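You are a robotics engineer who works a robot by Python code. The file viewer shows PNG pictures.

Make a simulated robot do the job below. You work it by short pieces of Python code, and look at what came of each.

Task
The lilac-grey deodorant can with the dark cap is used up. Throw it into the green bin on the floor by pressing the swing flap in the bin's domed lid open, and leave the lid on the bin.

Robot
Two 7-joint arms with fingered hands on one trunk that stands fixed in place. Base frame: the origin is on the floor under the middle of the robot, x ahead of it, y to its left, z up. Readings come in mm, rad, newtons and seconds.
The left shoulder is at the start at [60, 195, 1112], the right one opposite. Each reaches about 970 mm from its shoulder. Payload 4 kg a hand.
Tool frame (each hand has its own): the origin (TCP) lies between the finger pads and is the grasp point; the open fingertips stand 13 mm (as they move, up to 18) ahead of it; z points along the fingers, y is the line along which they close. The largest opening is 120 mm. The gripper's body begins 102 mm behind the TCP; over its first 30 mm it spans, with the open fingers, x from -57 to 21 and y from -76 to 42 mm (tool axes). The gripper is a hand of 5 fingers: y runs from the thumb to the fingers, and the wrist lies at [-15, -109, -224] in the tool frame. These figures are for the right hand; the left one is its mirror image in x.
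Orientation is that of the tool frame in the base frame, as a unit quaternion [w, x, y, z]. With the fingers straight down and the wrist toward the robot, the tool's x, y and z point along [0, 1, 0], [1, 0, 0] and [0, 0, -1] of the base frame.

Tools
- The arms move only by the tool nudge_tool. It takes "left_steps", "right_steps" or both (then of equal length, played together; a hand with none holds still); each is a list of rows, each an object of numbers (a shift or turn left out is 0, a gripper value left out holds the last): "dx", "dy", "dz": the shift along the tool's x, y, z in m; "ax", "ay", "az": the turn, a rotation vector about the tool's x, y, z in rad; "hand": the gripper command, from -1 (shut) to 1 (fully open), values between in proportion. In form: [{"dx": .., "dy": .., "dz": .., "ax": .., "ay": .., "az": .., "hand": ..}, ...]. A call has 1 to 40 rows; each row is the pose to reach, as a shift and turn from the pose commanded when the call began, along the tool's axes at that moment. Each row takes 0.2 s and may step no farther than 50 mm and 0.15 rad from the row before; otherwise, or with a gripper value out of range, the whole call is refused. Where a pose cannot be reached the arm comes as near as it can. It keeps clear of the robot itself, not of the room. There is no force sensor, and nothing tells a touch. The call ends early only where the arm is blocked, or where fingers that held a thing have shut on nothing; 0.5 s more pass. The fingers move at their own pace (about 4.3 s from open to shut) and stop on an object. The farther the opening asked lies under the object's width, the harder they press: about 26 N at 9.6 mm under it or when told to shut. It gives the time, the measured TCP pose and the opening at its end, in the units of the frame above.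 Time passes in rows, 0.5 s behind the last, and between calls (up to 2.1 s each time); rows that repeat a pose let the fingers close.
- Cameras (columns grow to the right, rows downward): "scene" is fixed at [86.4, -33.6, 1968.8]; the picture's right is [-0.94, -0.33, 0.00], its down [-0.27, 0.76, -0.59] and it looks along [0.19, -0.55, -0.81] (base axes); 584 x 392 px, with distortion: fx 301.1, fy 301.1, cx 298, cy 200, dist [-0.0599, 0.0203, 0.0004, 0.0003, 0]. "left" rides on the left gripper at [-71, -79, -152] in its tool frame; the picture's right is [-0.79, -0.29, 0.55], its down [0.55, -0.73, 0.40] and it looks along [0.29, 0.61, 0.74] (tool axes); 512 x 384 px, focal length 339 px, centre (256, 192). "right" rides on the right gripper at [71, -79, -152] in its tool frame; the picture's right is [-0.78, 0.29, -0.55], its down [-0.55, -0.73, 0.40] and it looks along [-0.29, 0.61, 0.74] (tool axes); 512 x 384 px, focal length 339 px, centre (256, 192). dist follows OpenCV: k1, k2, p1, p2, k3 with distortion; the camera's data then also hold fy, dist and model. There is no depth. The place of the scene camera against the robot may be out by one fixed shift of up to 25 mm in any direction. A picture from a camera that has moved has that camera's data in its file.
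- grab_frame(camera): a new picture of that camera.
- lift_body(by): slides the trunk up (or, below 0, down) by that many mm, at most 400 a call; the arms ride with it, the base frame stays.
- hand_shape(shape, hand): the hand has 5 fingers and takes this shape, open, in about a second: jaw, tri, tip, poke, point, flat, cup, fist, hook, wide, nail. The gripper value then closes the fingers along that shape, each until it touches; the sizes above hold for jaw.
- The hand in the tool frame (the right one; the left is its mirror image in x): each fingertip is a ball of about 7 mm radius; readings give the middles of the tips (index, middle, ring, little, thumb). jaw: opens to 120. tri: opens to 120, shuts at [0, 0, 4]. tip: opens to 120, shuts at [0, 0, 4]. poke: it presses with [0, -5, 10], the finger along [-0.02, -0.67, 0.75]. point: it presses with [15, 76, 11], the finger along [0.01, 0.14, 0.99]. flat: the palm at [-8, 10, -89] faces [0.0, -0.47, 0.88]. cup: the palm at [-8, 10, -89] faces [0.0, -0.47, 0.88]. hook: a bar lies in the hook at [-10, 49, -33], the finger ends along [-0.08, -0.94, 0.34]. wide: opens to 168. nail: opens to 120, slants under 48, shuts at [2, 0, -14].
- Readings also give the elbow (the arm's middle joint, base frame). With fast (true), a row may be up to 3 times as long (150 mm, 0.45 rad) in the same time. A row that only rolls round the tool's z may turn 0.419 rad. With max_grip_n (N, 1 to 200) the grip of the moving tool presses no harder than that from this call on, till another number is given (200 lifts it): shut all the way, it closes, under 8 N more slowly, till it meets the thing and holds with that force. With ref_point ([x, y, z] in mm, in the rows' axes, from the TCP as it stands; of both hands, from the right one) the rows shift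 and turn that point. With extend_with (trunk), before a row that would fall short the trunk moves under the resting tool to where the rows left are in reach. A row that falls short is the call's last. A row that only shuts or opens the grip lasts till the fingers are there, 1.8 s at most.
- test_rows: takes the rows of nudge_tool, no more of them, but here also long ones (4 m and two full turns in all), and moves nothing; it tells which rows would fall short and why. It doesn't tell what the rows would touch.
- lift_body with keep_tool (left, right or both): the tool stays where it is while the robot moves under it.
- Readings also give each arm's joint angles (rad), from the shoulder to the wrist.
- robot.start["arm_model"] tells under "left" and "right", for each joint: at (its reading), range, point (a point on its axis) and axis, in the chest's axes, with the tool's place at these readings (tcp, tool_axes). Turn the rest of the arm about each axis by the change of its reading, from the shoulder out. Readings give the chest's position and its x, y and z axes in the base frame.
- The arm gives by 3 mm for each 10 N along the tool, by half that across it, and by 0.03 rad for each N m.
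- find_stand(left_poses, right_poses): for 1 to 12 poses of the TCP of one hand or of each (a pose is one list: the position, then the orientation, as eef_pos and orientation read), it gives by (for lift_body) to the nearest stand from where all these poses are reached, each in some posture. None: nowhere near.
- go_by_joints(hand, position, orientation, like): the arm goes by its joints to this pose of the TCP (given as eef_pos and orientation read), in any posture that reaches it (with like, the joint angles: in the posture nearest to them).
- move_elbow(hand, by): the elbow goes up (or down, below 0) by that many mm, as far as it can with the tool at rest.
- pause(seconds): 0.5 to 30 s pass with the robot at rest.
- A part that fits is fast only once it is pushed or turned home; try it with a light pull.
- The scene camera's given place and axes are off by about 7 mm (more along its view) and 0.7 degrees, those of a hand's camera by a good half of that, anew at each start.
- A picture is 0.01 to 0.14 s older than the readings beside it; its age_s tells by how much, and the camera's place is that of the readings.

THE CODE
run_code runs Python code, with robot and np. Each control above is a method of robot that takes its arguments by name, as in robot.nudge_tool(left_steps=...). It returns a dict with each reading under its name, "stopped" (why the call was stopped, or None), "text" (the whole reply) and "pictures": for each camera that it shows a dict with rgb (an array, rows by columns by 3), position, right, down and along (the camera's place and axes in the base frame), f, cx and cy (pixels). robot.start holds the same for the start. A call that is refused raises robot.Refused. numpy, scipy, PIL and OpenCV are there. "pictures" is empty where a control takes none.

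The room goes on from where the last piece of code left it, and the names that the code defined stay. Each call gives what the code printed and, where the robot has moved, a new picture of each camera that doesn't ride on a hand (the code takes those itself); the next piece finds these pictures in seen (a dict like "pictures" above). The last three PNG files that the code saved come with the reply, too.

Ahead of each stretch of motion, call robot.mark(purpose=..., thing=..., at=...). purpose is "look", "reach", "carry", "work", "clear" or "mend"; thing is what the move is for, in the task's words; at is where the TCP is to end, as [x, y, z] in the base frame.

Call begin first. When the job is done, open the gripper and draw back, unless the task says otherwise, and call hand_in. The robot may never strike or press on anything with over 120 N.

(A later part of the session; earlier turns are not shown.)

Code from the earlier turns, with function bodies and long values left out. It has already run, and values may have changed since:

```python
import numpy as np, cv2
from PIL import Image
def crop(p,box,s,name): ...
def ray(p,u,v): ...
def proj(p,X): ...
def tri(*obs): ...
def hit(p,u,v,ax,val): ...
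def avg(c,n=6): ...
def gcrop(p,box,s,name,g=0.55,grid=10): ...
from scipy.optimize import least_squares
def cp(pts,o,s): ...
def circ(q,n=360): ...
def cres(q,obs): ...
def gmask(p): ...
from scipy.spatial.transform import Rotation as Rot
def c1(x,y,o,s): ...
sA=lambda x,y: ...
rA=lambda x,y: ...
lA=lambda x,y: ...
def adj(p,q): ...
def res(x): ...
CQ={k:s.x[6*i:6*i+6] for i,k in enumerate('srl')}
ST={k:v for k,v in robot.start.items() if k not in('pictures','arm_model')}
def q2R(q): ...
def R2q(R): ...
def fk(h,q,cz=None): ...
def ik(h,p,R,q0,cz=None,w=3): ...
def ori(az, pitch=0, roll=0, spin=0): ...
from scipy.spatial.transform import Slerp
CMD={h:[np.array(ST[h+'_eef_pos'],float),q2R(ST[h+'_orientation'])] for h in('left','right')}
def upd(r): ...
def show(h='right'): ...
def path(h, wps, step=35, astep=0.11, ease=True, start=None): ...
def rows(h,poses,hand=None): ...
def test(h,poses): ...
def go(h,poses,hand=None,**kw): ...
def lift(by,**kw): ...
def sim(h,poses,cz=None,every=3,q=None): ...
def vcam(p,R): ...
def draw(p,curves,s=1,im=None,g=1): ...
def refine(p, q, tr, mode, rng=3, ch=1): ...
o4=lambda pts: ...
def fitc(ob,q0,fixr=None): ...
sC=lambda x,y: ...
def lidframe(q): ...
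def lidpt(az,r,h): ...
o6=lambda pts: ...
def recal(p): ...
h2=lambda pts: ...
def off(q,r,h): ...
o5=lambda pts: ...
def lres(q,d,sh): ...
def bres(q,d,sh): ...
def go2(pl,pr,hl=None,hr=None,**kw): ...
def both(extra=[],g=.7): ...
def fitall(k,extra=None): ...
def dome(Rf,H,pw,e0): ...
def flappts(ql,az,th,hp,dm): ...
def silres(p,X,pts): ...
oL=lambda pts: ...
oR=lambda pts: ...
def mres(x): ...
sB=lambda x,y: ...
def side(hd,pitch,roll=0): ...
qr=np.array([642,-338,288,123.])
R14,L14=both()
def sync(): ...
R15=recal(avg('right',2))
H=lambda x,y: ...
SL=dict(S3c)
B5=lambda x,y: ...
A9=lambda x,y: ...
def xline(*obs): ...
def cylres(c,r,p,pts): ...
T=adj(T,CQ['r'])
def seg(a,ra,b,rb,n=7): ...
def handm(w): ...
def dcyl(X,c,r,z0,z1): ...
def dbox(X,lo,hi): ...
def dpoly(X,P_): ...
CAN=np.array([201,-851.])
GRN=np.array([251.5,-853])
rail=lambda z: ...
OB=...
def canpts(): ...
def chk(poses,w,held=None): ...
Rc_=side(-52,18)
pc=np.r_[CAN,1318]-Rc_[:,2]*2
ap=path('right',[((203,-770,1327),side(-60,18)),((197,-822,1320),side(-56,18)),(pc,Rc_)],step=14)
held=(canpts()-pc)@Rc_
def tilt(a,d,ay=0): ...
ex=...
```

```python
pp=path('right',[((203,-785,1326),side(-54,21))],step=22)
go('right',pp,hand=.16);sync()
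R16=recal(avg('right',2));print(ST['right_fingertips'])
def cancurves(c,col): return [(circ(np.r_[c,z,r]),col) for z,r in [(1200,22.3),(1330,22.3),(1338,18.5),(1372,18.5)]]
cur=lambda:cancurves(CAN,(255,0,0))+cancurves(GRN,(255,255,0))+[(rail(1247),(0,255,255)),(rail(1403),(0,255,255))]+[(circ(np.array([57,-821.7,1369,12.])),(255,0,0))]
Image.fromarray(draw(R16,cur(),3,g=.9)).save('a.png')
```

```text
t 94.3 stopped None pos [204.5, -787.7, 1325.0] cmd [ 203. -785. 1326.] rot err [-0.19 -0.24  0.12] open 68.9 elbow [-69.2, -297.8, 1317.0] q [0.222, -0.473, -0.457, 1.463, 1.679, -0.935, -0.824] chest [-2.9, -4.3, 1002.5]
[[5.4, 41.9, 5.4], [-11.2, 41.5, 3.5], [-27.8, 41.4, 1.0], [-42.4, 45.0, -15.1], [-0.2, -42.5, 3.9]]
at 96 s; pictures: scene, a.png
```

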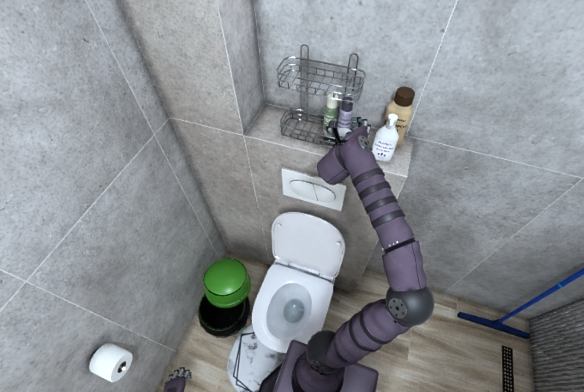

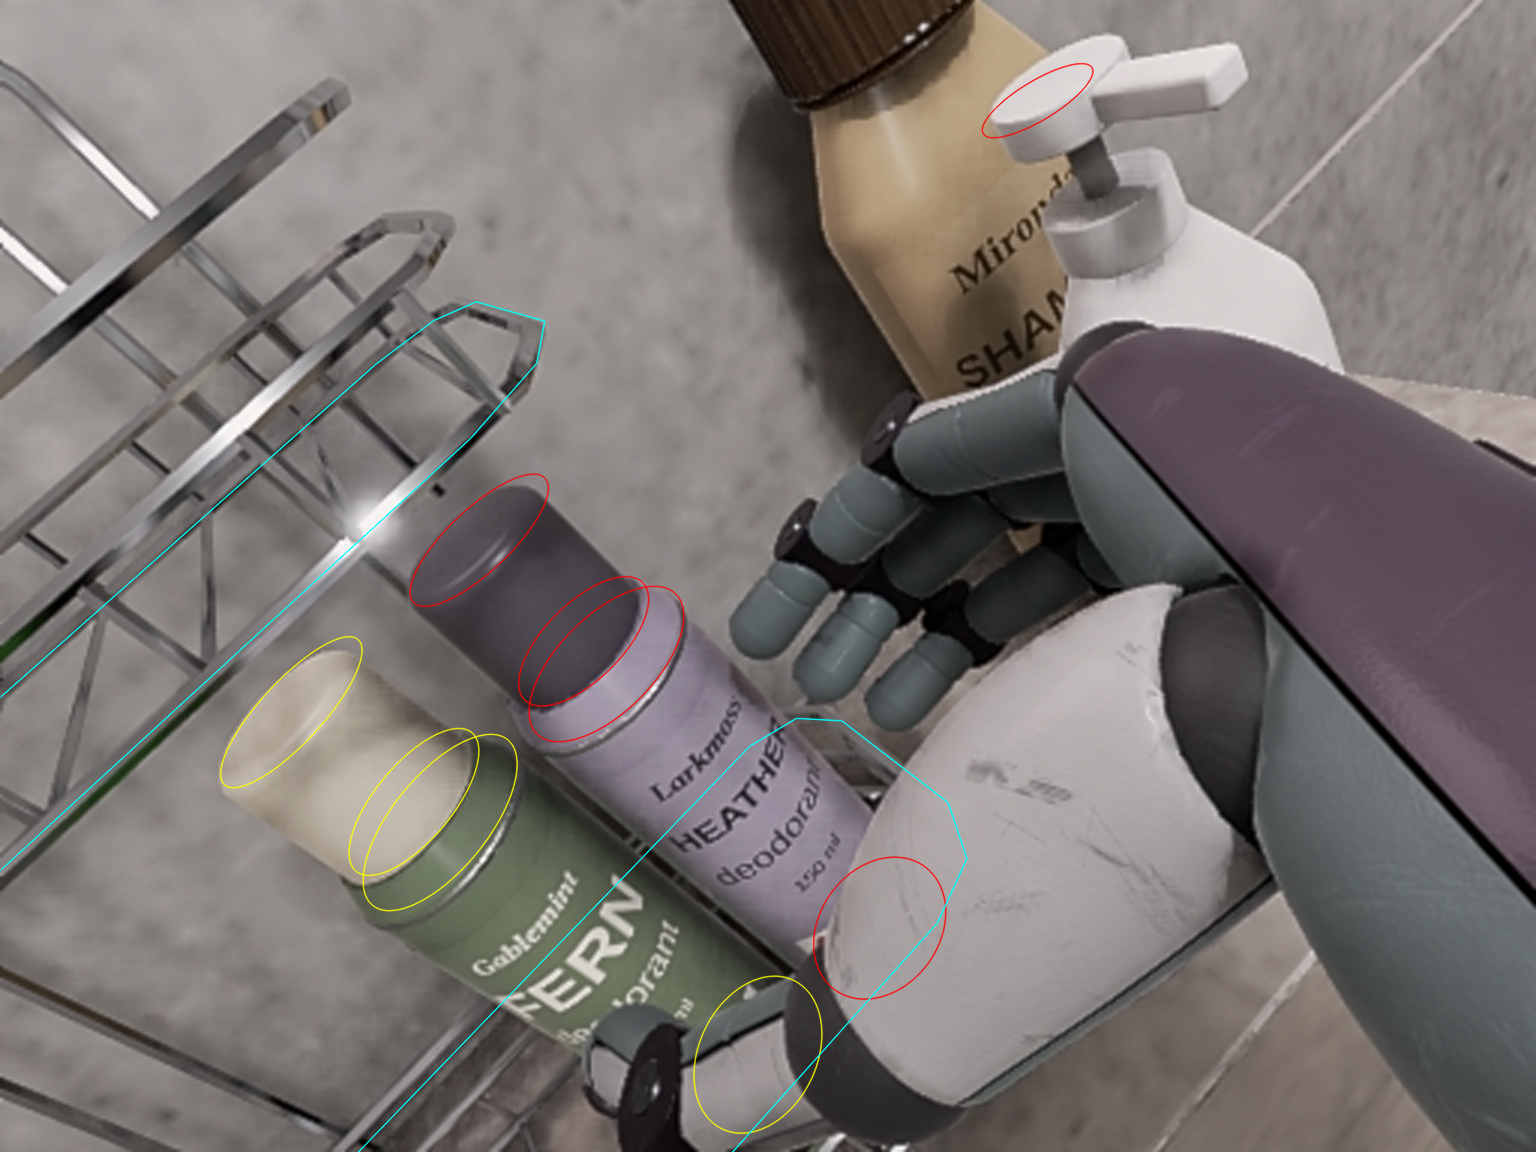

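```python
T3=lambda x,y:c1(x,y,(0,0),3)
for nm,a,b in [('L of Larkmoss',B5(580,828),T3(660,798)),('H',B5(608,893),T3(682,845)),('d',B5(665,935),T3(727,880)),('G',B5(388,1035),T3(482,968)),('N',B5(552,957),T3(628,896)),('pump',B5(925,62),T3(1058,84)),('spout',H(572,130),T3(1228,72)),('up joint',B5(115,622),T3(207,668)),('up joint2',B5(393,373),T3(506,405))]: print(nm,tri((R15,*a),(R16,*b)))
ring=[(R15,[B5(*x) for x in [(445,786),(490,765),(545,720),(582,672),(597,635)]]),(R16,[T3(*x) for x in [(550,753),(595,741),(645,700),(675,660),(686,625)]])]
ringg=[(R15,[B5(*x) for x in [(268,983),(315,960),(370,912),(408,862),(422,825)]]),(R16,[T3(*x) for x in [(385,926),(430,910),(480,868),(510,822),(522,780)]])]
print(fitc(ring,[201,-851,1330,22.3]),fitc(ringg,[251,-851,1330,22.3]))
s=least_squares(lambda x:np.r_[cylres(x[:2],x[2],R15,[B5(470,525),B5(520,575),B5(330,660),B5(390,715)]),cylres(x[:2],x[2],R16,[T3(570,520),T3(620,568),T3(450,640),T3(505,694)])],[201,-851,18.5]);print(s.x,s.fun)
s=least_squares(lambda x:np.r_[cylres(x[:2],x[2],R15,[B5(280,712),B5(345,770),B5(130,860),B5(200,915)]),cylres(x[:2],x[2],R16,[T3(395,678),T3(455,728),T3(265,820),T3(330,868)])],[251,-851,18.5]);print(s.x,s.fun)
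```

```text
L of Larkmoss (array([ 212.8, -822.2, 1312.1]), [0.4, 0.4])
H (array([ 217.9, -826.7, 1295.3]), [0.2, 0.2])
d (array([ 216.7, -823.9, 1280.6]), [0.3, 0.3])
G (array([ 264.2, -827.5, 1310.4]), [0.5, 0.5])
N (array([ 234.3, -829.2, 1294. ]), [0.4, 0.4])
pump (array([  71.8, -796.1, 1378.5]), [1.1, 1.1])
spout (array([  51.6, -779.4, 1366.7]), [0.6, 0.6])
up joint (array([ 238.1, -793.1, 1406. ]), [0.1, 0.1])
up joint2 (array([ 182.8, -795.8, 1403.7]), [0.3, 0.3])
(array([ 201.898, -845.669, 1332.599,   23.534]), np.float64(0.36)) (array([ 250.435, -845.065, 1332.029,   22.488]), np.float64(0.61))
[ 202.086 -837.413   17.388] [ 0.349  0.455  0.185  0.327 -0.745 -0.053 -0.703  0.185]
[ 250.416 -842.965   17.882] [ 0.224 -0.073 -0.101  0.223  0.024 -0.174 -0.491  0.367]
at 96 s; pictures: none, as the robot has not moved
```

```python
print(tri((R15,*H(519,136)),(R16,*T3(1058,84)),(SL,*A9(1106,326))),tri((R15,*H(519,135)),(R16,*T3(1058,84))))
print('stem',tri((R15,*B5(1008,148)),(R16,*T3(1101,190))))
print('soap edges',[hit(SL,*A9(*xy),1,-812) for xy in [(962,465),(940,560),(915,660),(1160,505)]],hit(SL,*A9(1020,732),2,1198))
CAN=np.array([202,-843.]);GRN=np.array([251,-845.])
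rail=lambda z:[(420,-795,z),(190,-795,z),(175,-801,z),(168,-816,z),(168,-866,z),(175,-882,z),(190,-888,z),(420,-888,z)]
OB['up']=lambda X:dbox(X,(168,-890,1405),(430,-795,1450))-2
OB['low']=lambda X:np.minimum(dpoly(X,rail(1250)),dpoly(X,rail(1228)))-2
OB['soap']=lambda X:np.minimum(np.minimum(dbox(X,(44,-812,1190),(76,-812,1300))-23,dcyl(X,(60,-812),17,1300,1376)),dbox(X,(45,-812,1360),(66,-772,1376)))
Rc_=side(-47,21);pc=np.r_[CAN,1320]-Rc_[:,2]*3.5
ap=path('right',[((197,-818,1323),side(-50,21)),(pc,Rc_)],step=12)
chk(ap,69);chk([(pc,Rc_)],45)
```

```text
(array([  56.3, -814.4, 1372.3]), [1.8, 0.9, 2.3]) (array([  49.4, -822.5, 1368.3]), [0.6, 0.6])
stem (array([  54.7, -816.9, 1345.6]), [0.2, 0.2])
soap edges [array([  90.7, -812. , 1305.5]), array([  89.2, -812. , 1259.9]), array([  88. , -812. , 1207.8]), array([  21.2, -812. , 1308.2])] [  42.8 -797.9 1198. ]
[ 203. -791. 1325.] {'green': 46, 'low': 38, 'up': 50, 'soap': 22, 'shampoo': 70, 'ledge': 85, 'canF': 6, 'canT': 52}
[ 200. -798. 1324.] {'green': 41, 'low': 37, 'up': 50, 'soap': 15, 'shampoo': 61, 'ledge': 85, 'canF': 4, 'canT': 45}
[ 198. -809. 1324.] {'green': 32, 'low': 36, 'up': 49, 'soap': 6, 'shampoo': 51, 'ledge': 84, 'canF': 3, 'canT': 35}
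[ 197. -819. 1323.] {'green': 24, 'low': 35, 'up': 48, 'soap': 2, 'shampoo': 42, 'ledge': 84, 'canF': 4, 'canT': 26}
[ 198. -830. 1322.] {'green': 15, 'low': 34, 'up': 46, 'soap': 2, 'shampoo': 36, 'ledge': 83, 'canF': 7, 'canT': 18}
[ 199. -837. 1322.] {'green': 8, 'low': 33, 'up': 43, 'soap': 2, 'shampoo': 32, 'ledge': 82, 'canF': 10, 'canT': 14}
[ 200. -841. 1321.] {'green': 5, 'low': 32, 'up': 41, 'soap': 2, 'shampoo': 30, 'ledge': 82, 'canF': 12, 'canT': 12}
[ 200. -841. 1321.] {'green': 4, 'low': 29, 'up': 41, 'soap': 5, 'shampoo': 37, 'ledge': 82, 'canF': 0, 'canT': 0}
at 96 s; pictures: none, as the robot has not moved
```

```python
OB['soap']=lambda X:np.minimum(np.minimum(dbox(X,(43,-815,1190),(68,-815,1300))-23,dcyl(X,(55,-815),17,1300,1376)),dbox(X,(43,-815,1360),(62,-774,1376)))
robot.mark(purpose='reach',thing="the lilac-grey deodorant can",at=list(map(float,pc)))
ap=path('right',[((195,-816,1323),side(-50,21)),(pc,Rc_)],step=11)
go('right',ap);sync()
R17=recal(avg('right',1))
Image.fromarray(draw(R17,cancurves(CAN,(255,0,0))[1:3]+cancurves(GRN,(255,255,0))[1:3],2,g=.9)).save('a.png')
```

```text
t 98.2 stopped None pos [201.1, -838.1, 1321.9] cmd [ 199.8 -840.6 1321.3] rot err [ 0.27 -0.3  -0.38] open 68.9 elbow [-68.9, -324.7, 1301.0] q [0.037, -0.449, -0.737, 1.319, 1.836, -0.752, -1.058] chest [-3.0, -3.2, 1003.3]
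at 99 s; pictures: scene, a.png
```

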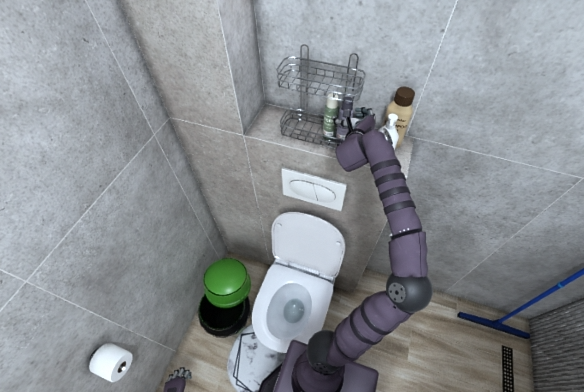

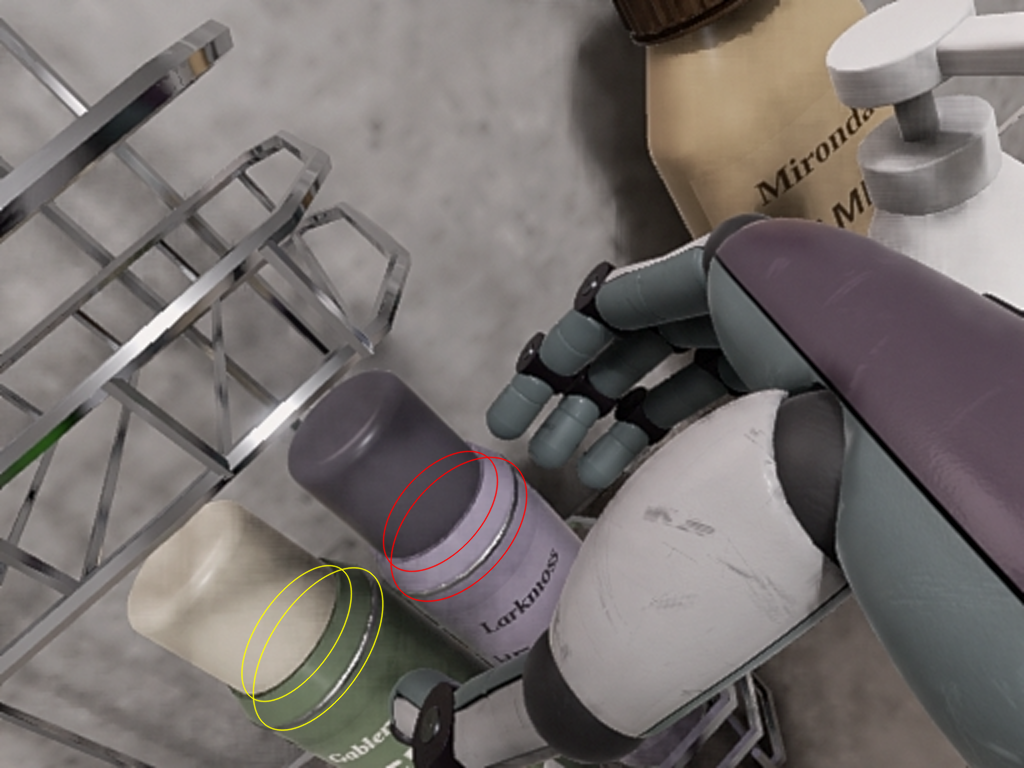

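```python
go('right',[(pc,Rc_)]*3,hand=[-1,-1,-1],max_grip_n=18);print(ST['right_fingertips'])
R18=recal(avg('right',1))
def cancurves(c,col): return [(circ(np.r_[c,z,r]),col) for z,r in [(1203,22.3),(1332.5,22.3),(1341,18.5),(1374,18.5)]]
Image.fromarray(draw(R18,cancurves(CAN,(255,0,0))+cancurves(GRN,(255,255,0))[1:3]+[(rail(1250),(0,255,255)),(rail(1405),(0,255,255))],2,g=.9)).save('a.png')
held=(canpts()+[0,0,3]-pc)@Rc_
def tilt(a,d,ay=0):
    Rx=Rot.from_euler('xy',[-a,ay],degrees=True).as_matrix();b=np.r_[CAN,1204.];return (b+d+Rx@(pc-b),Rx@Rc_)
ex=path('right',[tilt(1,[-1,0,9]),tilt(14,[-2,0,16]),tilt(27,[-2,-1,23]),tilt(31,[-2,11,50]),tilt(31,[-2,38,76]),tilt(22,[10,125,90])],start=(pc,Rc_),step=14,astep=.07)
chk(ex,45,held)
```

```text
t 103.2 stopped None pos [197.1, -839.8, 1321.9] cmd [ 199.8 -840.6 1321.3] rot err [-0.27  0.07  0.18] open 43.8 elbow [-67.1, -328.5, 1303.2] q [0.03, -0.452, -0.749, 1.319, 1.833, -0.731, -1.066] chest [-3.1, -3.2, 1003.3]
[[5.7, 24.9, 4.7], [-11.1, 26.3, 4.1], [-26.8, 23.6, 0.8], [-41.6, 29.9, -14.8], [-0.6, -32.2, 4.0]]
[ 199. -840. 1327.] {'green': 5, 'low': 35, 'up': 37, 'soap': 13, 'shampoo': 37, 'ledge': 88} CAN {'green': 5, 'low': 9, 'up': 20, 'ledge': 12}
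[ 199. -837. 1331.] {'green': 8, 'low': 39, 'up': 37, 'soap': 14, 'shampoo': 38, 'ledge': 92} CAN {'green': 6, 'low': 9, 'up': 16, 'ledge': 16}
[ 198. -830. 1332.] {'green': 13, 'low': 40, 'up': 43, 'soap': 14, 'shampoo': 41, 'ledge': 93} CAN {'green': 6, 'low': 8, 'up': 13, 'ledge': 17}
[ 198. -821. 1333.] {'green': 20, 'low': 41, 'up': 44, 'soap': 15, 'shampoo': 46, 'ledge': 94} CAN {'green': 6, 'low': 8, 'up': 11, 'ledge': 17}
[ 198. -813. 1333.] {'green': 27, 'low': 42, 'up': 43, 'soap': 17, 'shampoo': 51, 'ledge': 95} CAN {'green': 6, 'low': 8, 'up': 11, 'ledge': 18}
[ 198. -805. 1333.] {'green': 33, 'low': 42, 'up': 43, 'soap': 18, 'shampoo': 56, 'ledge': 95} CAN {'green': 6, 'low': 8, 'up': 11, 'ledge': 18}
[ 198. -799. 1331.] {'green': 38, 'low': 42, 'up': 43, 'soap': 19, 'shampoo': 61, 'ledge': 91} CAN {'green': 6, 'low': 8, 'up': 12, 'ledge': 18}
[ 198. -792. 1331.] {'green': 44, 'low': 42, 'up': 44, 'soap': 21, 'shampoo': 66, 'ledge': 88} CAN {'green': 6, 'low': 8, 'up': 15, 'ledge': 19}
[ 198. -784. 1333.] {'green': 51, 'low': 46, 'up': 41, 'soap': 24, 'shampoo': 72, 'ledge': 90} CAN {'green': 7, 'low': 7, 'up': 21, 'ledge': 23}
[ 198. -775. 1346.] {'green': 59, 'low': 60, 'up': 29, 'soap': 31, 'shampoo': 80, 'ledge': 102} CAN {'green': 7, 'low': 8, 'up': 24, 'ledge': 37}
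[ 198. -766. 1357.] {'green': 66, 'low': 72, 'up': 21, 'soap': 40, 'shampoo': 88, 'ledge': 115} CAN {'green': 9, 'low': 9, 'up': 26, 'ledge': 49}
[ 198. -757. 1367.] {'green': 72, 'low': 84, 'up': 18, 'soap': 50, 'shampoo': 96, 'ledge': 128} CAN {'green': 13, 'low': 7, 'up': 25, 'ledge': 59}
[ 198. -747. 1376.] {'green': 79, 'low': 96, 'up': 21, 'soap': 51, 'shampoo': 105, 'ledge': 140} CAN {'green': 19, 'low': 15, 'up': 29, 'ledge': 68}
[ 198. -736. 1383.] {'green': 87, 'low': 106, 'up': 30, 'soap': 55, 'shampoo': 115, 'ledge': 148} CAN {'green': 27, 'low': 26, 'up': 35, 'ledge': 74}
[ 199. -725. 1388.] {'green': 96, 'low': 116, 'up': 40, 'soap': 63, 'shampoo': 127, 'ledge': 155} CAN {'green': 37, 'low': 37, 'up': 43, 'ledge': 79}
[ 201. -713. 1393.] {'green': 105, 'low': 125, 'up': 50, 'soap': 73, 'shampoo': 139, 'ledge': 162} CAN {'green': 48, 'low': 47, 'up': 52, 'ledge': 85}
[ 203. -700. 1397.] {'green': 115, 'low': 135, 'up': 62, 'soap': 85, 'shampoo': 152, 'ledge': 169} CAN {'green': 61, 'low': 56, 'up': 62, 'ledge': 92}
[ 206. -687. 1400.] {'green': 126, 'low': 145, 'up': 75, 'soap': 98, 'shampoo': 166, 'ledge': 176} CAN {'green': 74, 'low': 64, 'up': 74, 'ledge': 101}
[ 209. -677. 1402.] {'green': 134, 'low': 152, 'up': 85, 'soap': 108, 'shampoo': 176, 'ledge': 181} CAN {'green': 85, 'low': 72, 'up': 84, 'ledge': 106}
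[ 210. -672. 1402.] {'green': 138, 'low': 156, 'up': 90, 'soap': 113, 'shampoo': 181, 'ledge': 183} CAN {'green': 90, 'low': 76, 'up': 89, 'ledge': 108}
at 104 s; pictures: scene, a.png
```

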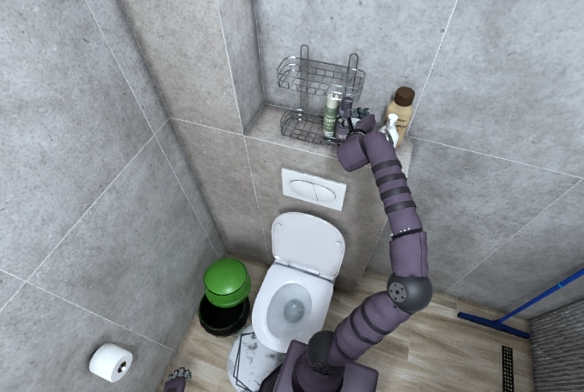

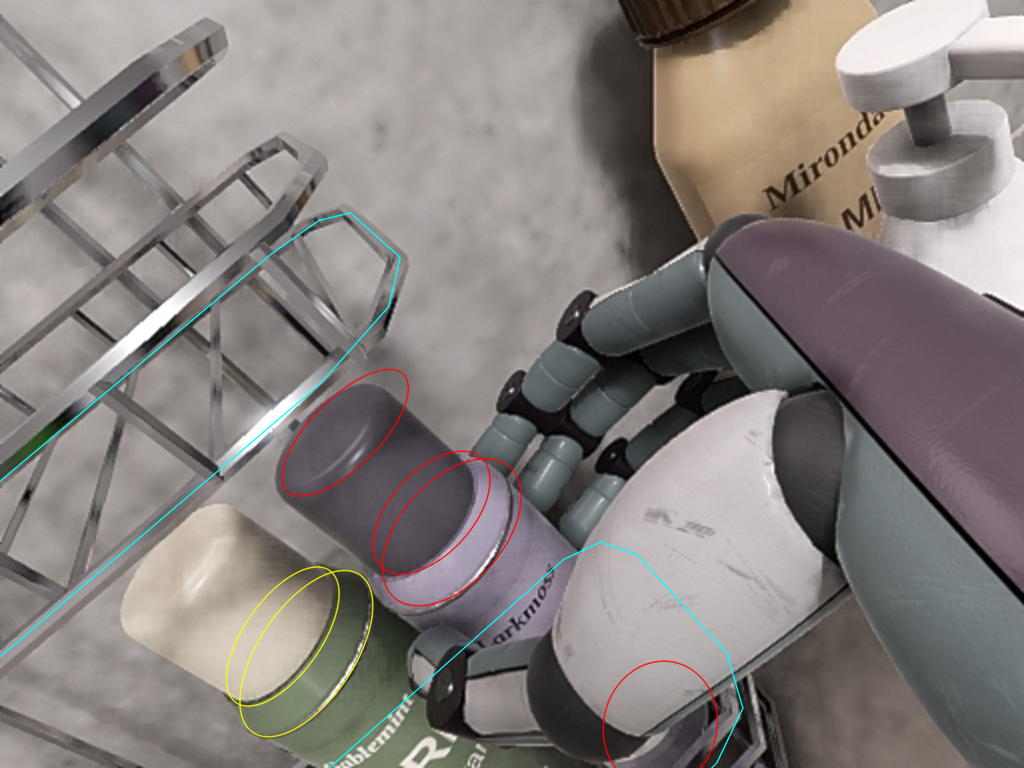

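```python
robot.mark(purpose='carry',thing="the lilac-grey deodorant can",at=[615,-410,420])
go('right',ex);sync();print(ST['right_fingertips'])
R19=recal(avg('right',1));L19=adj(avg('left',1),CQ['l']);S19=adj(avg('scene',1),CQ['s'])
hc=[((X-pc)@Rc_@CMD['right'][1].T+CMD['right'][0],c) for X,c in cancurves(CAN,(255,0,0))]
Image.fromarray(draw(R19,hc+cancurves(GRN,(255,255,0))[1:3]+[(rail(1250),(0,255,255)),(rail(1405),(0,255,255))],2,g=.9)).save('a.png')
Image.fromarray(draw(L19,[(circ(qr),(255,0,0))],2,g=.7)).save('b.png')
print(gmask(S19))
```

```text
t 109.0 stopped None pos [208.6, -671.8, 1401.8] cmd [ 209.8 -671.9 1401.8] rot err [-0.38  0.2   0.31] open 35.4 elbow [-126.0, -213.4, 1303.5] q [0.452, -0.724, -0.082, 1.805, 1.323, -0.838, -0.557] chest [-4.7, -3.3, 1001.9]
[[6.7, 24.5, 5.0], [-11.3, 23.6, 4.3], [-28.8, 18.9, 0.1], [-41.4, 19.8, -15.1], [0.1, -29.0, 3.6]]
(1826, 226.57, 282.33)
at 111 s; pictures: scene, a.png, b.png
```

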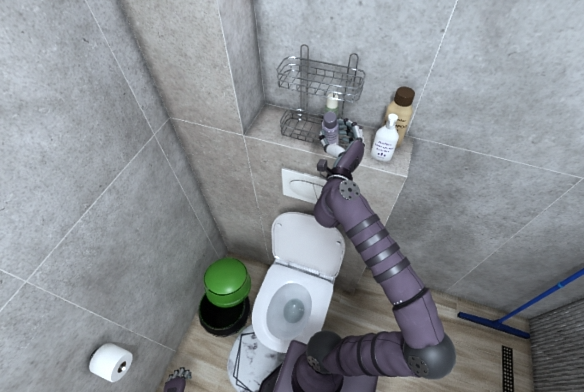

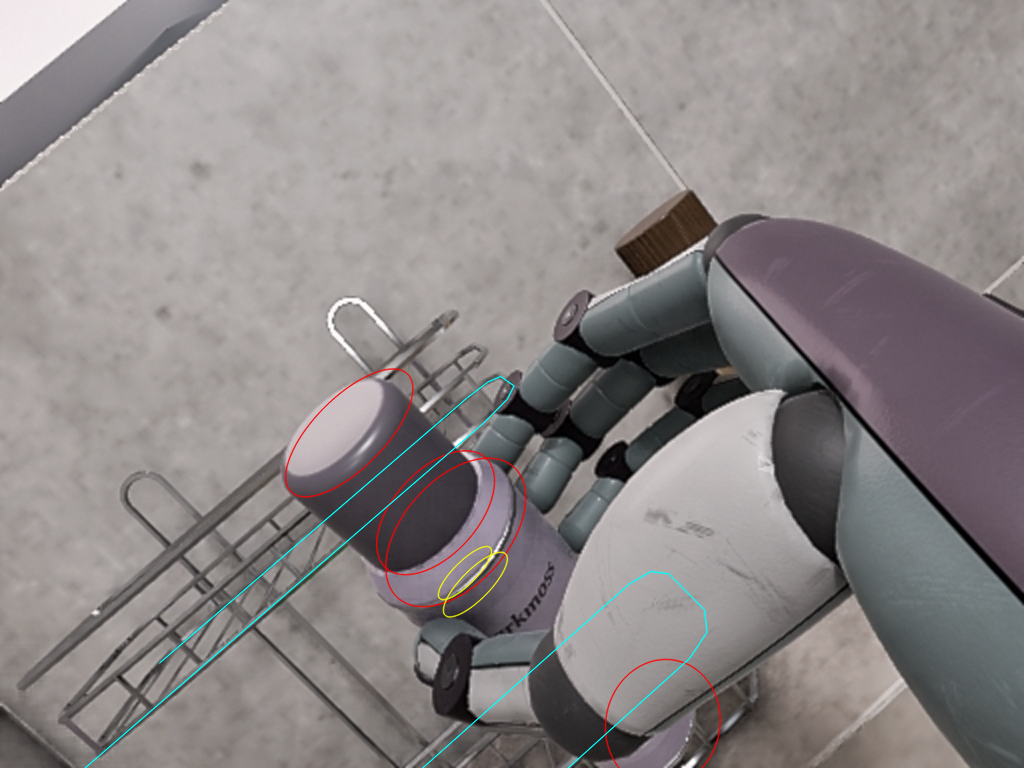

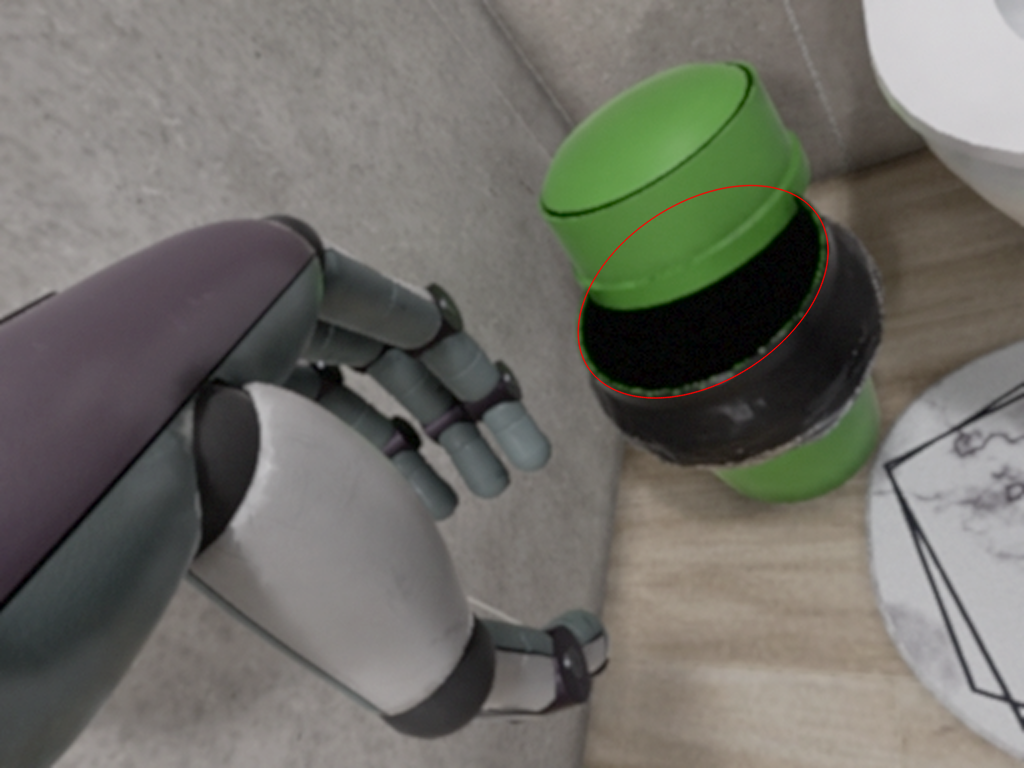

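```python
R20=recal(avg('right',1))
ims=[gcrop(p,(130,170,380,384),3,None,g=.8,grid=20) for p in (R18,R19,R20)]
Image.fromarray(np.hstack(ims)).save('a.png')
d=np.abs(R20['rgb'].astype(int)-R19['rgb']).astype(np.uint8)
Image.fromarray(np.clip(d.astype(int)*4,0,255).astype(np.uint8)).resize((1024,768)).save('b.png')
gcrop(R20,(130,170,380,384),6,'c.png',g=.8,grid=20);
```

```text
at 114 s; pictures: b.png, c.png
```

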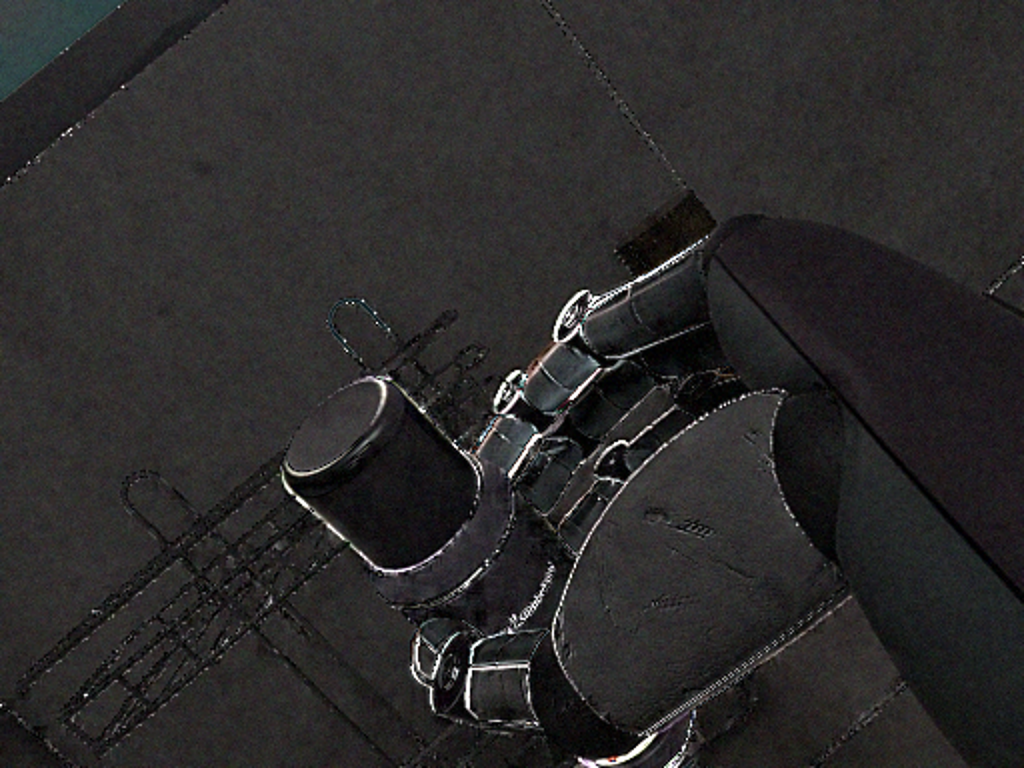

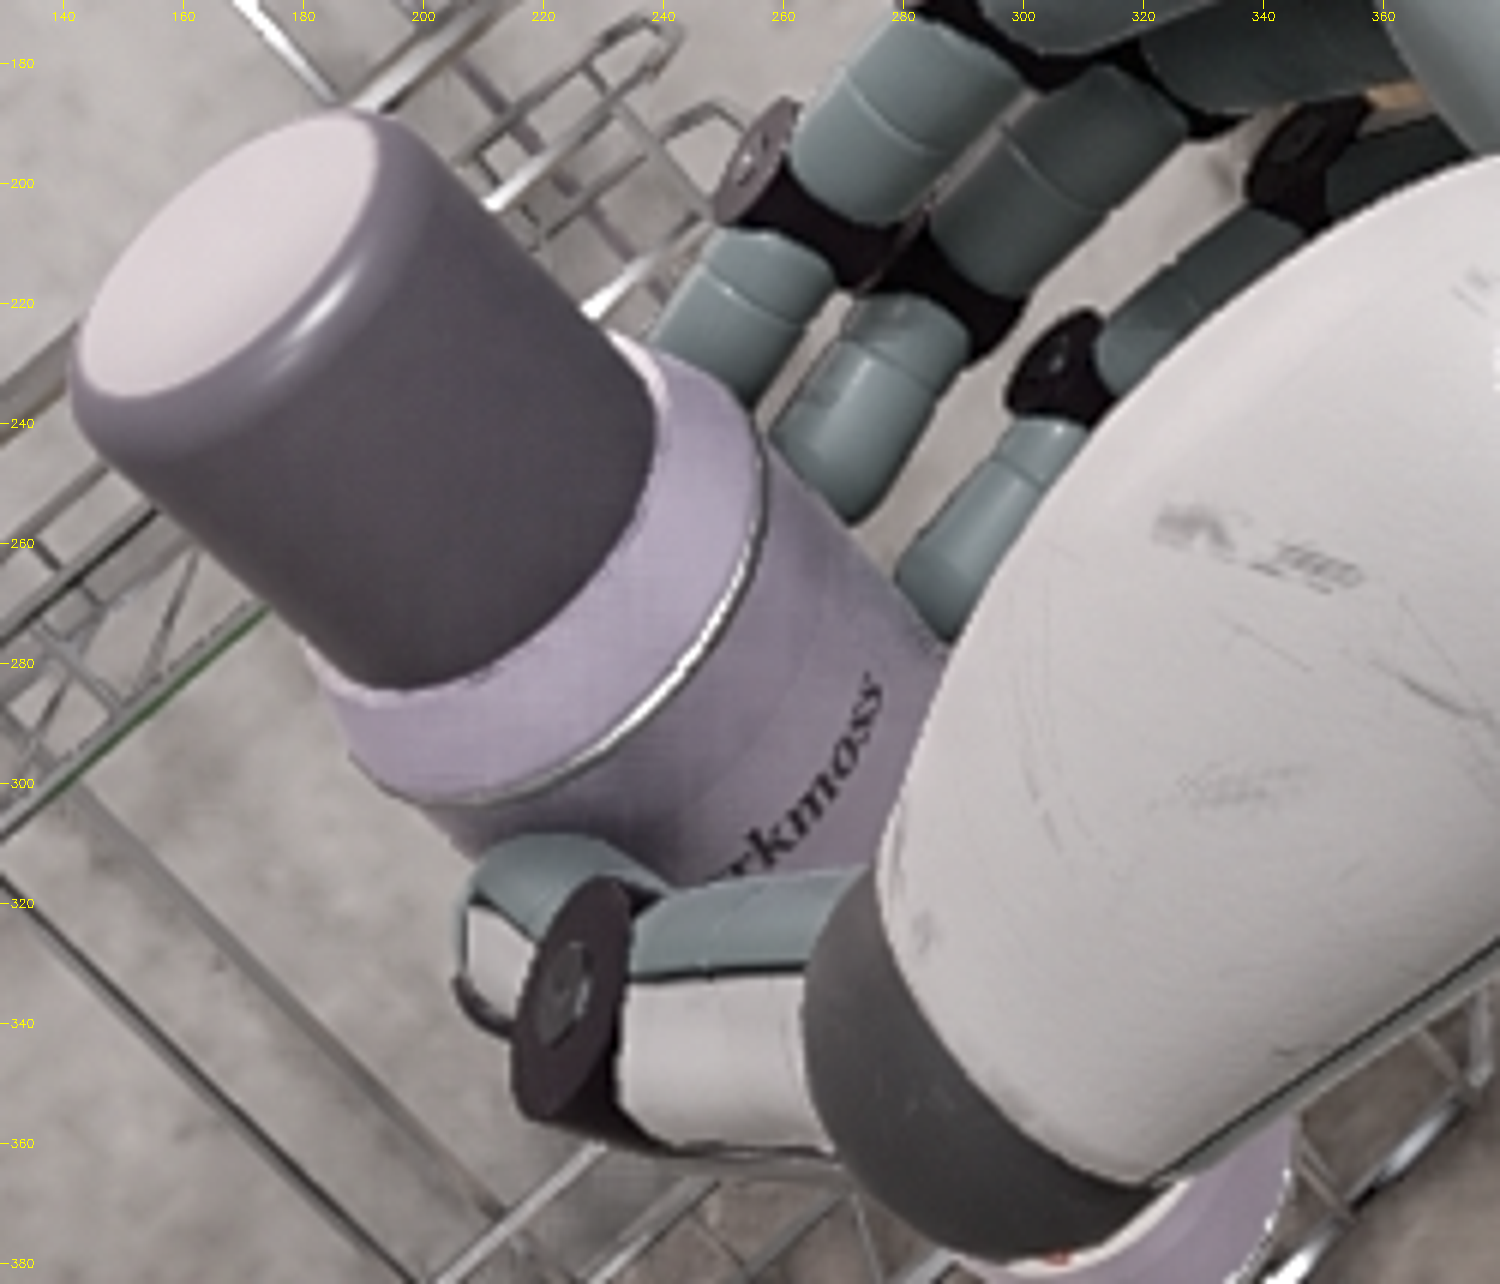

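```python
C6=lambda pts:cp(pts,(130,170),6)
def canres(x,p,ringp,capl,caps,bods,bot):
    c=x[:3];a=np.array([1,x[3],x[4]]);a/=np.linalg.norm(a);out=[]
    for pts,h,r in [(ringp,0,22.8),(capl,9.0,18.2),(bot,-129,22.3)]:
        for uv in pts:
            o,d=ray(p,*uv);cc=c+h*a;t=(cc-o)@a/(d@a);out.append(np.linalg.norm(o+t*d-cc)-r)
    for pts,r in [(caps,18.0),(bods,22.3)]:
        for uv in pts:
            o,d=ray(p,*uv);n=np.cross(a,d);n/=np.linalg.norm(n);out.append(2*(abs(n@(c-o))-r))
    return out
args=(T,C6([(385,793),(470,804),(560,770),(670,690),(735,595),(765,490),(755,420)]),C6([(370,687),(450,682),(550,620),(630,520),(658,430)]),C6([(480,203),(600,325),(150,510),(280,620)]),C6([(800,470),(880,565),(930,630),(455,835)]),C6([(1293,1150),(1278,1215),(1235,1270)]))
s=least_squares(canres,[11,-3,0,0,-.38],args=args);print(s.x,np.std(s.fun),np.degrees(np.arctan(s.x[3:])))
CR=s.x[:3];CA=np.array([1,*s.x[3:]]);CA/=np.linalg.norm(CA)
for t in ST['right_fingertips']:
    v=np.array(t)-CR;print((v@CA).round(1),(v-(v@CA)*CA).round(1),np.linalg.norm(v-(v@CA)*CA).round(1))
# lid pose from R14 (t=80) and L19 (t=111)
g14=h2([(275,277),(225,322),(201,385),(205,455),(240,525),(300,585),(370,620),(510,603),(550,560)])
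print(fitc([(R14,g14)],[672,-478,366,116,0,-.15],115.6),hit(R14,*H(148,638),2,5))
gl=h2([(547,210),(575,213),(620,198),(680,163),(725,122),(748,90),(748,68)]);gl14=h2([(456,102),(500,85),(560,47),(610,8)])
print(fitc([(R14,g14),(L14,gl14)],[672,-478,366,116,0,-.15],115.6));print(fitc([(R14,g14),(L19,gl)],[672,-478,366,116,0,-.15],115.6));print(fitc([(L19,gl)],[672,-478,366,116,0,-.15],115.6))
```

```text
[13.413 -0.845  4.982 -0.004 -0.431] 0.5116445622742825 [ -0.207 -23.309]
-6.3 [-1.  25.3 -2.5] 25.5
-22.5 [-4.  24.4 -9.6] 26.5
-36.9 [ -8.3  19.6 -19.5] 28.9
-42.5 [-15.8  20.5 -36.9] 45.1
-11.6 [ -2.7 -28.2  -6. ] 28.9
(array([ 670.421, -475.337,  374.046,  115.6  ,    0.033,   -0.157]), np.float64(0.25)) [ 643.4 -338.4    5. ]
(array([ 672.081, -476.919,  372.67 ,  115.611,    0.009,   -0.101]), np.float64(0.8))
(array([ 670.219, -475.476,  374.071,  115.599,    0.024,   -0.161]), np.float64(0.35))
(array([ 671.122, -479.822,  369.186,  115.6  ,    0.034,   -0.176]), np.float64(0.25))
at 114 s; pictures: none, as the robot has not moved
```

```python
qL=np.array([670.5,-478,370,.02,-.155]);AZ=156;BINC=np.array([642.5,-340.])
CB=CR-129*CA
def LF(qL):
    c,R=lidframe(off(qL,0,0));return c,R@Rot.from_euler('z',AZ,degrees=True).as_matrix()
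def throwpose(u,v,h,hd=-35,tu=0,tv=-7):
    c,R=LF(qL);a=R@np.array([np.tan(np.radians(tu)),np.tan(np.radians(tv)),1]);a/=np.linalg.norm(a)
    R1=side(hd,23.3);a1=R1@CA;ax=np.cross(a1,a);R2=Rot.from_rotvec(ax/np.linalg.norm(ax)*np.arcsin(np.linalg.norm(ax))).as_matrix()@R1
    return c+R@np.array([u,v,h])-R2@CB,R2
e1=np.cross(CA,[0,1,0]);e1/=np.linalg.norm(e1);e2=np.cross(CA,e1)
CP=np.array([CB+h*CA+(22.3 if h<132 else 18.5)*(np.cos(t)*e1+np.sin(t)*e2) for h in range(0,174,6) for t in np.linspace(0,2*np.pi,24,endpoint=False)])
def flapang(Y,rad=0):
    for th in range(0,85):
        Z=(Y-[0,0,26.5])@Rot.from_euler('y',th,degrees=True).as_matrix()+[0,0,26.5];r=np.hypot(Z[:,0],Z[:,1])
        if not np.any((r<113)&(Z[:,2]-rad<2+46*(1-(r/113)**2))): return th
def chkT(poses,w=40):
    c,R=LF(qL);Hm=handm(w)
    for p,Rt in poses:
        Xw=Hm[:,:3]@Rt.T+p;X=(Xw-c)@R;Yw=CP@Rt.T+p;Y=(Yw-c)@R
        dw=lambda X:np.hypot(np.hypot(X[:,0],X[:,1])-120+np.minimum(X[:,2],0)*.05,np.maximum(X[:,2],0))-2
        print(p.round(),'hand-wall',(dw(X)-Hm[:,3]).min().round(),'can-wall',dw(Y).min().round(),'flap by can',flapang(Y),'by hand',flapang(X,Hm[:,3]*1.2),'bottom r in bin',np.linalg.norm(Yw[:24,:2]-BINC,axis=1).max().round(),'top r',np.linalg.norm(Yw[-24:,:2]-BINC,axis=1).max().round(),'toilet',(dbox(Xw,(90,-700,0),(462,-260,435))-Hm[:,3]).min().round(),'wrist',Xw[-2].round())
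ins=[throwpose(70,36,50),throwpose(70,38,20),throwpose(70,40,-10),throwpose(69,44,-40),throwpose(68,47,-60),throwpose(68,49,-75),throwpose(68,50,-85)]
chkT(ins);chkT(ins[-3:],75)
hov=throwpose(70,34,70)
Rmid=Slerp([0,1],Rot.from_matrix([CMD['right'][1],hov[1]]))(.55).as_matrix()
pp=path('right',[((480,-560,1130),Rmid),hov],step=40);print(len(pp));sim('right',pp+ins[:-1],every=5);
```

```text
[ 593. -490.  539.] hand-wall 128.0 can-wall 52.0 flap by can 0 by hand 0 bottom r in bin 180.0 top r 180.0 toilet 90.0 wrist [ 487. -283.  631.]
[ 591. -487.  509.] hand-wall 98.0 can-wall 26.0 flap by can 20 by hand 0 bottom r in bin 178.0 top r 178.0 toilet 64.0 wrist [ 486. -280.  601.]
[ 590. -485.  480.] hand-wall 68.0 can-wall 16.0 flap by can 42 by hand 0 bottom r in bin 176.0 top r 175.0 toilet 41.0 wrist [ 485. -278.  571.]
[ 588. -484.  449.] hand-wall 39.0 can-wall 16.0 flap by can 50 by hand 0 bottom r in bin 176.0 top r 175.0 toilet 17.0 wrist [ 483. -277.  541.]
[ 588. -484.  429.] hand-wall 19.0 can-wall 16.0 flap by can 52 by hand 0 bottom r in bin 176.0 top r 175.0 toilet 12.0 wrist [ 483. -277.  521.]
[ 587. -484.  414.] hand-wall 5.0 can-wall 16.0 flap by can 52 by hand 3 bottom r in bin 176.0 top r 175.0 toilet 9.0 wrist [ 481. -277.  505.]
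[ 586. -483.  404.] hand-wall -1.0 can-wall 16.0 flap by can 52 by hand 11 bottom r in bin 176.0 top r 175.0 toilet 1.0 wrist [ 481. -276.  495.]
[ 588. -484.  429.] hand-wall 25.0 can-wall 16.0 flap by can 52 by hand 0 bottom r in bin 176.0 top r 175.0 toilet 12.0 wrist [ 483. -277.  521.]
[ 587. -484.  414.] hand-wall 14.0 can-wall 16.0 flap by can 52 by hand 6 bottom r in bin 176.0 top r 175.0 toilet 9.0 wrist [ 481. -277.  505.]
[ 586. -483.  404.] hand-wall 5.0 can-wall 16.0 flap by can 52 by hand 16 bottom r in bin 176.0 top r 175.0 toilet 1.0 wrist [ 481. -276.  495.]
27
0 tcp [ 221. -667. 1394.] err 0.0 elbow [-126. -218. 1306.] wrist [ 152. -429. 1370.] q [ 0.45 -0.71 -0.06  1.82  1.32 -0.86 -0.53]
5 tcp [ 371. -608. 1279.] err 0.0 elbow [ -43. -263. 1336.] wrist [ 291. -372. 1285.] q [ 0.45 -0.42  0.17  1.95  1.31 -1.16 -0.22]
10 tcp [ 478. -561. 1134.] err 0.0 elbow [  72. -317. 1335.] wrist [ 387. -332. 1173.] q [ 0.41 -0.06  0.26  1.99  1.29 -1.33  0.07]
15 tcp [ 536. -529.  967.] err 0.0 elbow [ 201. -356. 1283.] wrist [ 439. -306. 1024.] q [ 0.4   0.35  0.25  1.99  1.18 -1.44  0.41]
20 tcp [ 577. -504.  776.] err 0.0 elbow [ 320. -372. 1159.] wrist [ 476. -289.  850.] q [ 0.42  0.84  0.21  1.8   1.05 -1.48  0.66]
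25 tcp [ 594. -492.  575.] err 0.0 elbow [ 370. -359.  993.] wrist [ 489. -285.  665.] q [ 0.47  1.33  0.16  1.41  0.91 -1.41  0.76]
30 tcp [ 588. -484.  449.] err 0.0 elbow [ 358. -325.  871.] wrist [ 483. -277.  541.] q [ 0.51  1.69  0.15  1.01  0.84 -1.33  0.75]
32 tcp [ 587. -484.  414.] err 0.0 elbow [ 346. -309.  834.] wrist [ 481. -277.  505.] q [ 0.52  1.81  0.15  0.84  0.82 -1.28  0.72]
at 114 s; pictures: none, as the robot has not moved
```

```python
tp_=lambda u,v,h,hd=-38:throwpose(u,-v,h,hd,0,6)
ins=[tp_(70,36,50),tp_(70,38,20),tp_(70,40,-10),tp_(70,43,-40),tp_(70,45,-60),tp_(70,47,-75),tp_(70,48,-85)]
chkT(ins);chkT(ins[-3:],75)
hov=tp_(70,34,75)
Rmid=Slerp([0,1],Rot.from_matrix([CMD['right'][1],hov[1]]))(.55).as_matrix()
pp=path('right',[((490,-550,1130),Rmid),hov],step=38);print(len(pp));sim('right',pp+ins[:-1],every=5)
print(min((CP@R.T+p)[:,1].min() for p,R in pp), max(np.linalg.norm(a[0]-b[0]) for a,b in zip(pp[1:],pp[:-1])))
```

```text
[ 611. -449.  546.] hand-wall 124.0 can-wall 52.0 flap by can 0 by hand 0 bottom r in bin 109.0 top r 147.0 toilet 101.0 wrist [ 509. -258.  670.]
[ 611. -443.  516.] hand-wall 94.0 can-wall 26.0 flap by can 20 by hand 0 bottom r in bin 103.0 top r 140.0 toilet 80.0 wrist [ 509. -252.  640.]
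[ 612. -436.  487.] hand-wall 64.0 can-wall 16.0 flap by can 42 by hand 0 bottom r in bin 96.0 top r 134.0 toilet 61.0 wrist [ 510. -245.  611.]
[ 612. -429.  458.] hand-wall 34.0 can-wall 16.0 flap by can 49 by hand 0 bottom r in bin 89.0 top r 127.0 toilet 44.0 wrist [ 510. -238.  582.]
[ 613. -424.  438.] hand-wall 14.0 can-wall 16.0 flap by can 51 by hand 0 bottom r in bin 85.0 top r 122.0 toilet 40.0 wrist [ 511. -233.  562.]
[ 613. -420.  424.] hand-wall -1.0 can-wall 15.0 flap by can 51 by hand 4 bottom r in bin 80.0 top r 118.0 toilet 40.0 wrist [ 511. -229.  548.]
[ 613. -418.  414.] hand-wall -8.0 can-wall 15.0 flap by can 51 by hand 9 bottom r in bin 78.0 top r 115.0 toilet 39.0 wrist [ 511. -226.  538.]
[ 613. -424.  438.] hand-wall 12.0 can-wall 16.0 flap by can 51 by hand 0 bottom r in bin 85.0 top r 122.0 toilet 40.0 wrist [ 511. -233.  562.]
[ 613. -420.  424.] hand-wall -3.0 can-wall 15.0 flap by can 51 by hand 4 bottom r in bin 80.0 top r 118.0 toilet 40.0 wrist [ 511. -229.  548.]
[ 613. -418.  414.] hand-wall -9.0 can-wall 15.0 flap by can 51 by hand 9 bottom r in bin 78.0 top r 115.0 toilet 39.0 wrist [ 511. -226.  538.]
29
0 tcp [ 220. -667. 1395.] err 0.0 elbow [-126. -218. 1306.] wrist [ 151. -429. 1371.] q [ 0.45 -0.71 -0.06  1.82  1.33 -0.86 -0.53]
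5 tcp [ 363. -610. 1292.] err 0.0 elbow [ -49. -259. 1335.] wrist [ 285. -374. 1305.] q [ 0.45 -0.44  0.16  1.91  1.38 -1.14 -0.27]
10 tcp [ 474. -560. 1163.] err 0.0 elbow [  56. -310. 1338.] wrist [ 388. -332. 1214.] q [ 0.41 -0.11  0.26  1.92  1.41 -1.31  0.  ]
15 tcp [ 534. -521. 1014.] err 0.0 elbow [ 163. -344. 1305.] wrist [ 443. -302. 1091.] q [ 0.39  0.22  0.28  1.94  1.35 -1.36  0.32]
20 tcp [ 582. -488.  845.] err 0.0 elbow [ 280. -364. 1219.] wrist [ 485. -279.  941.] q [ 0.38  0.64  0.25  1.83  1.24 -1.38  0.61]
25 tcp [ 608. -462.  654.] err 0.0 elbow [ 360. -360. 1079.] wrist [ 508. -266.  770.] q [ 0.41  1.09  0.21  1.57  1.11 -1.31  0.79]
30 tcp [ 611. -443.  516.] err 0.0 elbow [ 378. -336.  960.] wrist [ 509. -252.  640.] q [ 0.44  1.44  0.18  1.27  1.02 -1.25  0.85]
34 tcp [ 613. -420.  424.] err 0.0 elbow [ 367. -296.  866.] wrist [ 511. -229.  547.] q [ 0.44  1.73  0.19  0.92  0.99 -1.2   0.8 ]
-741.0987096445385 40.71328716939267
at 114 s; pictures: none, as the robot has not moved
```

```python
robot.mark(purpose='carry',thing="the lilac-grey deodorant can",at=list(map(float,hov[0])))
go('right',pp);sync();print(ST['right_fingertips'])
qr=np.array([*BINC,288,123.])
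R21,L21=both([(circ(off(qL,115.6,0)),(255,255,0)),(CP[:24]@CMD['right'][1].T+CMD['right'][0],(0,255,255))])
```

```text
t 121.1 stopped None pos [611.8, -450.5, 572.3] cmd [ 610.9 -454.7  570.3] rot err [0.35 0.31 0.1 ] open 34.1 elbow [379.2, -347.5, 1010.7] q [0.431, 1.288, 0.18, 1.421, 1.058, -1.258, 0.838] chest [-1.4, -2.0, 1001.5]
[[6.9, 23.6, 5.3], [-10.5, 22.8, 5.7], [-26.7, 18.3, -0.1], [-41.4, 19.8, -15.1], [-0.6, -28.9, 3.4]]
at 123 s; pictures: scene, a.png, b.png
```

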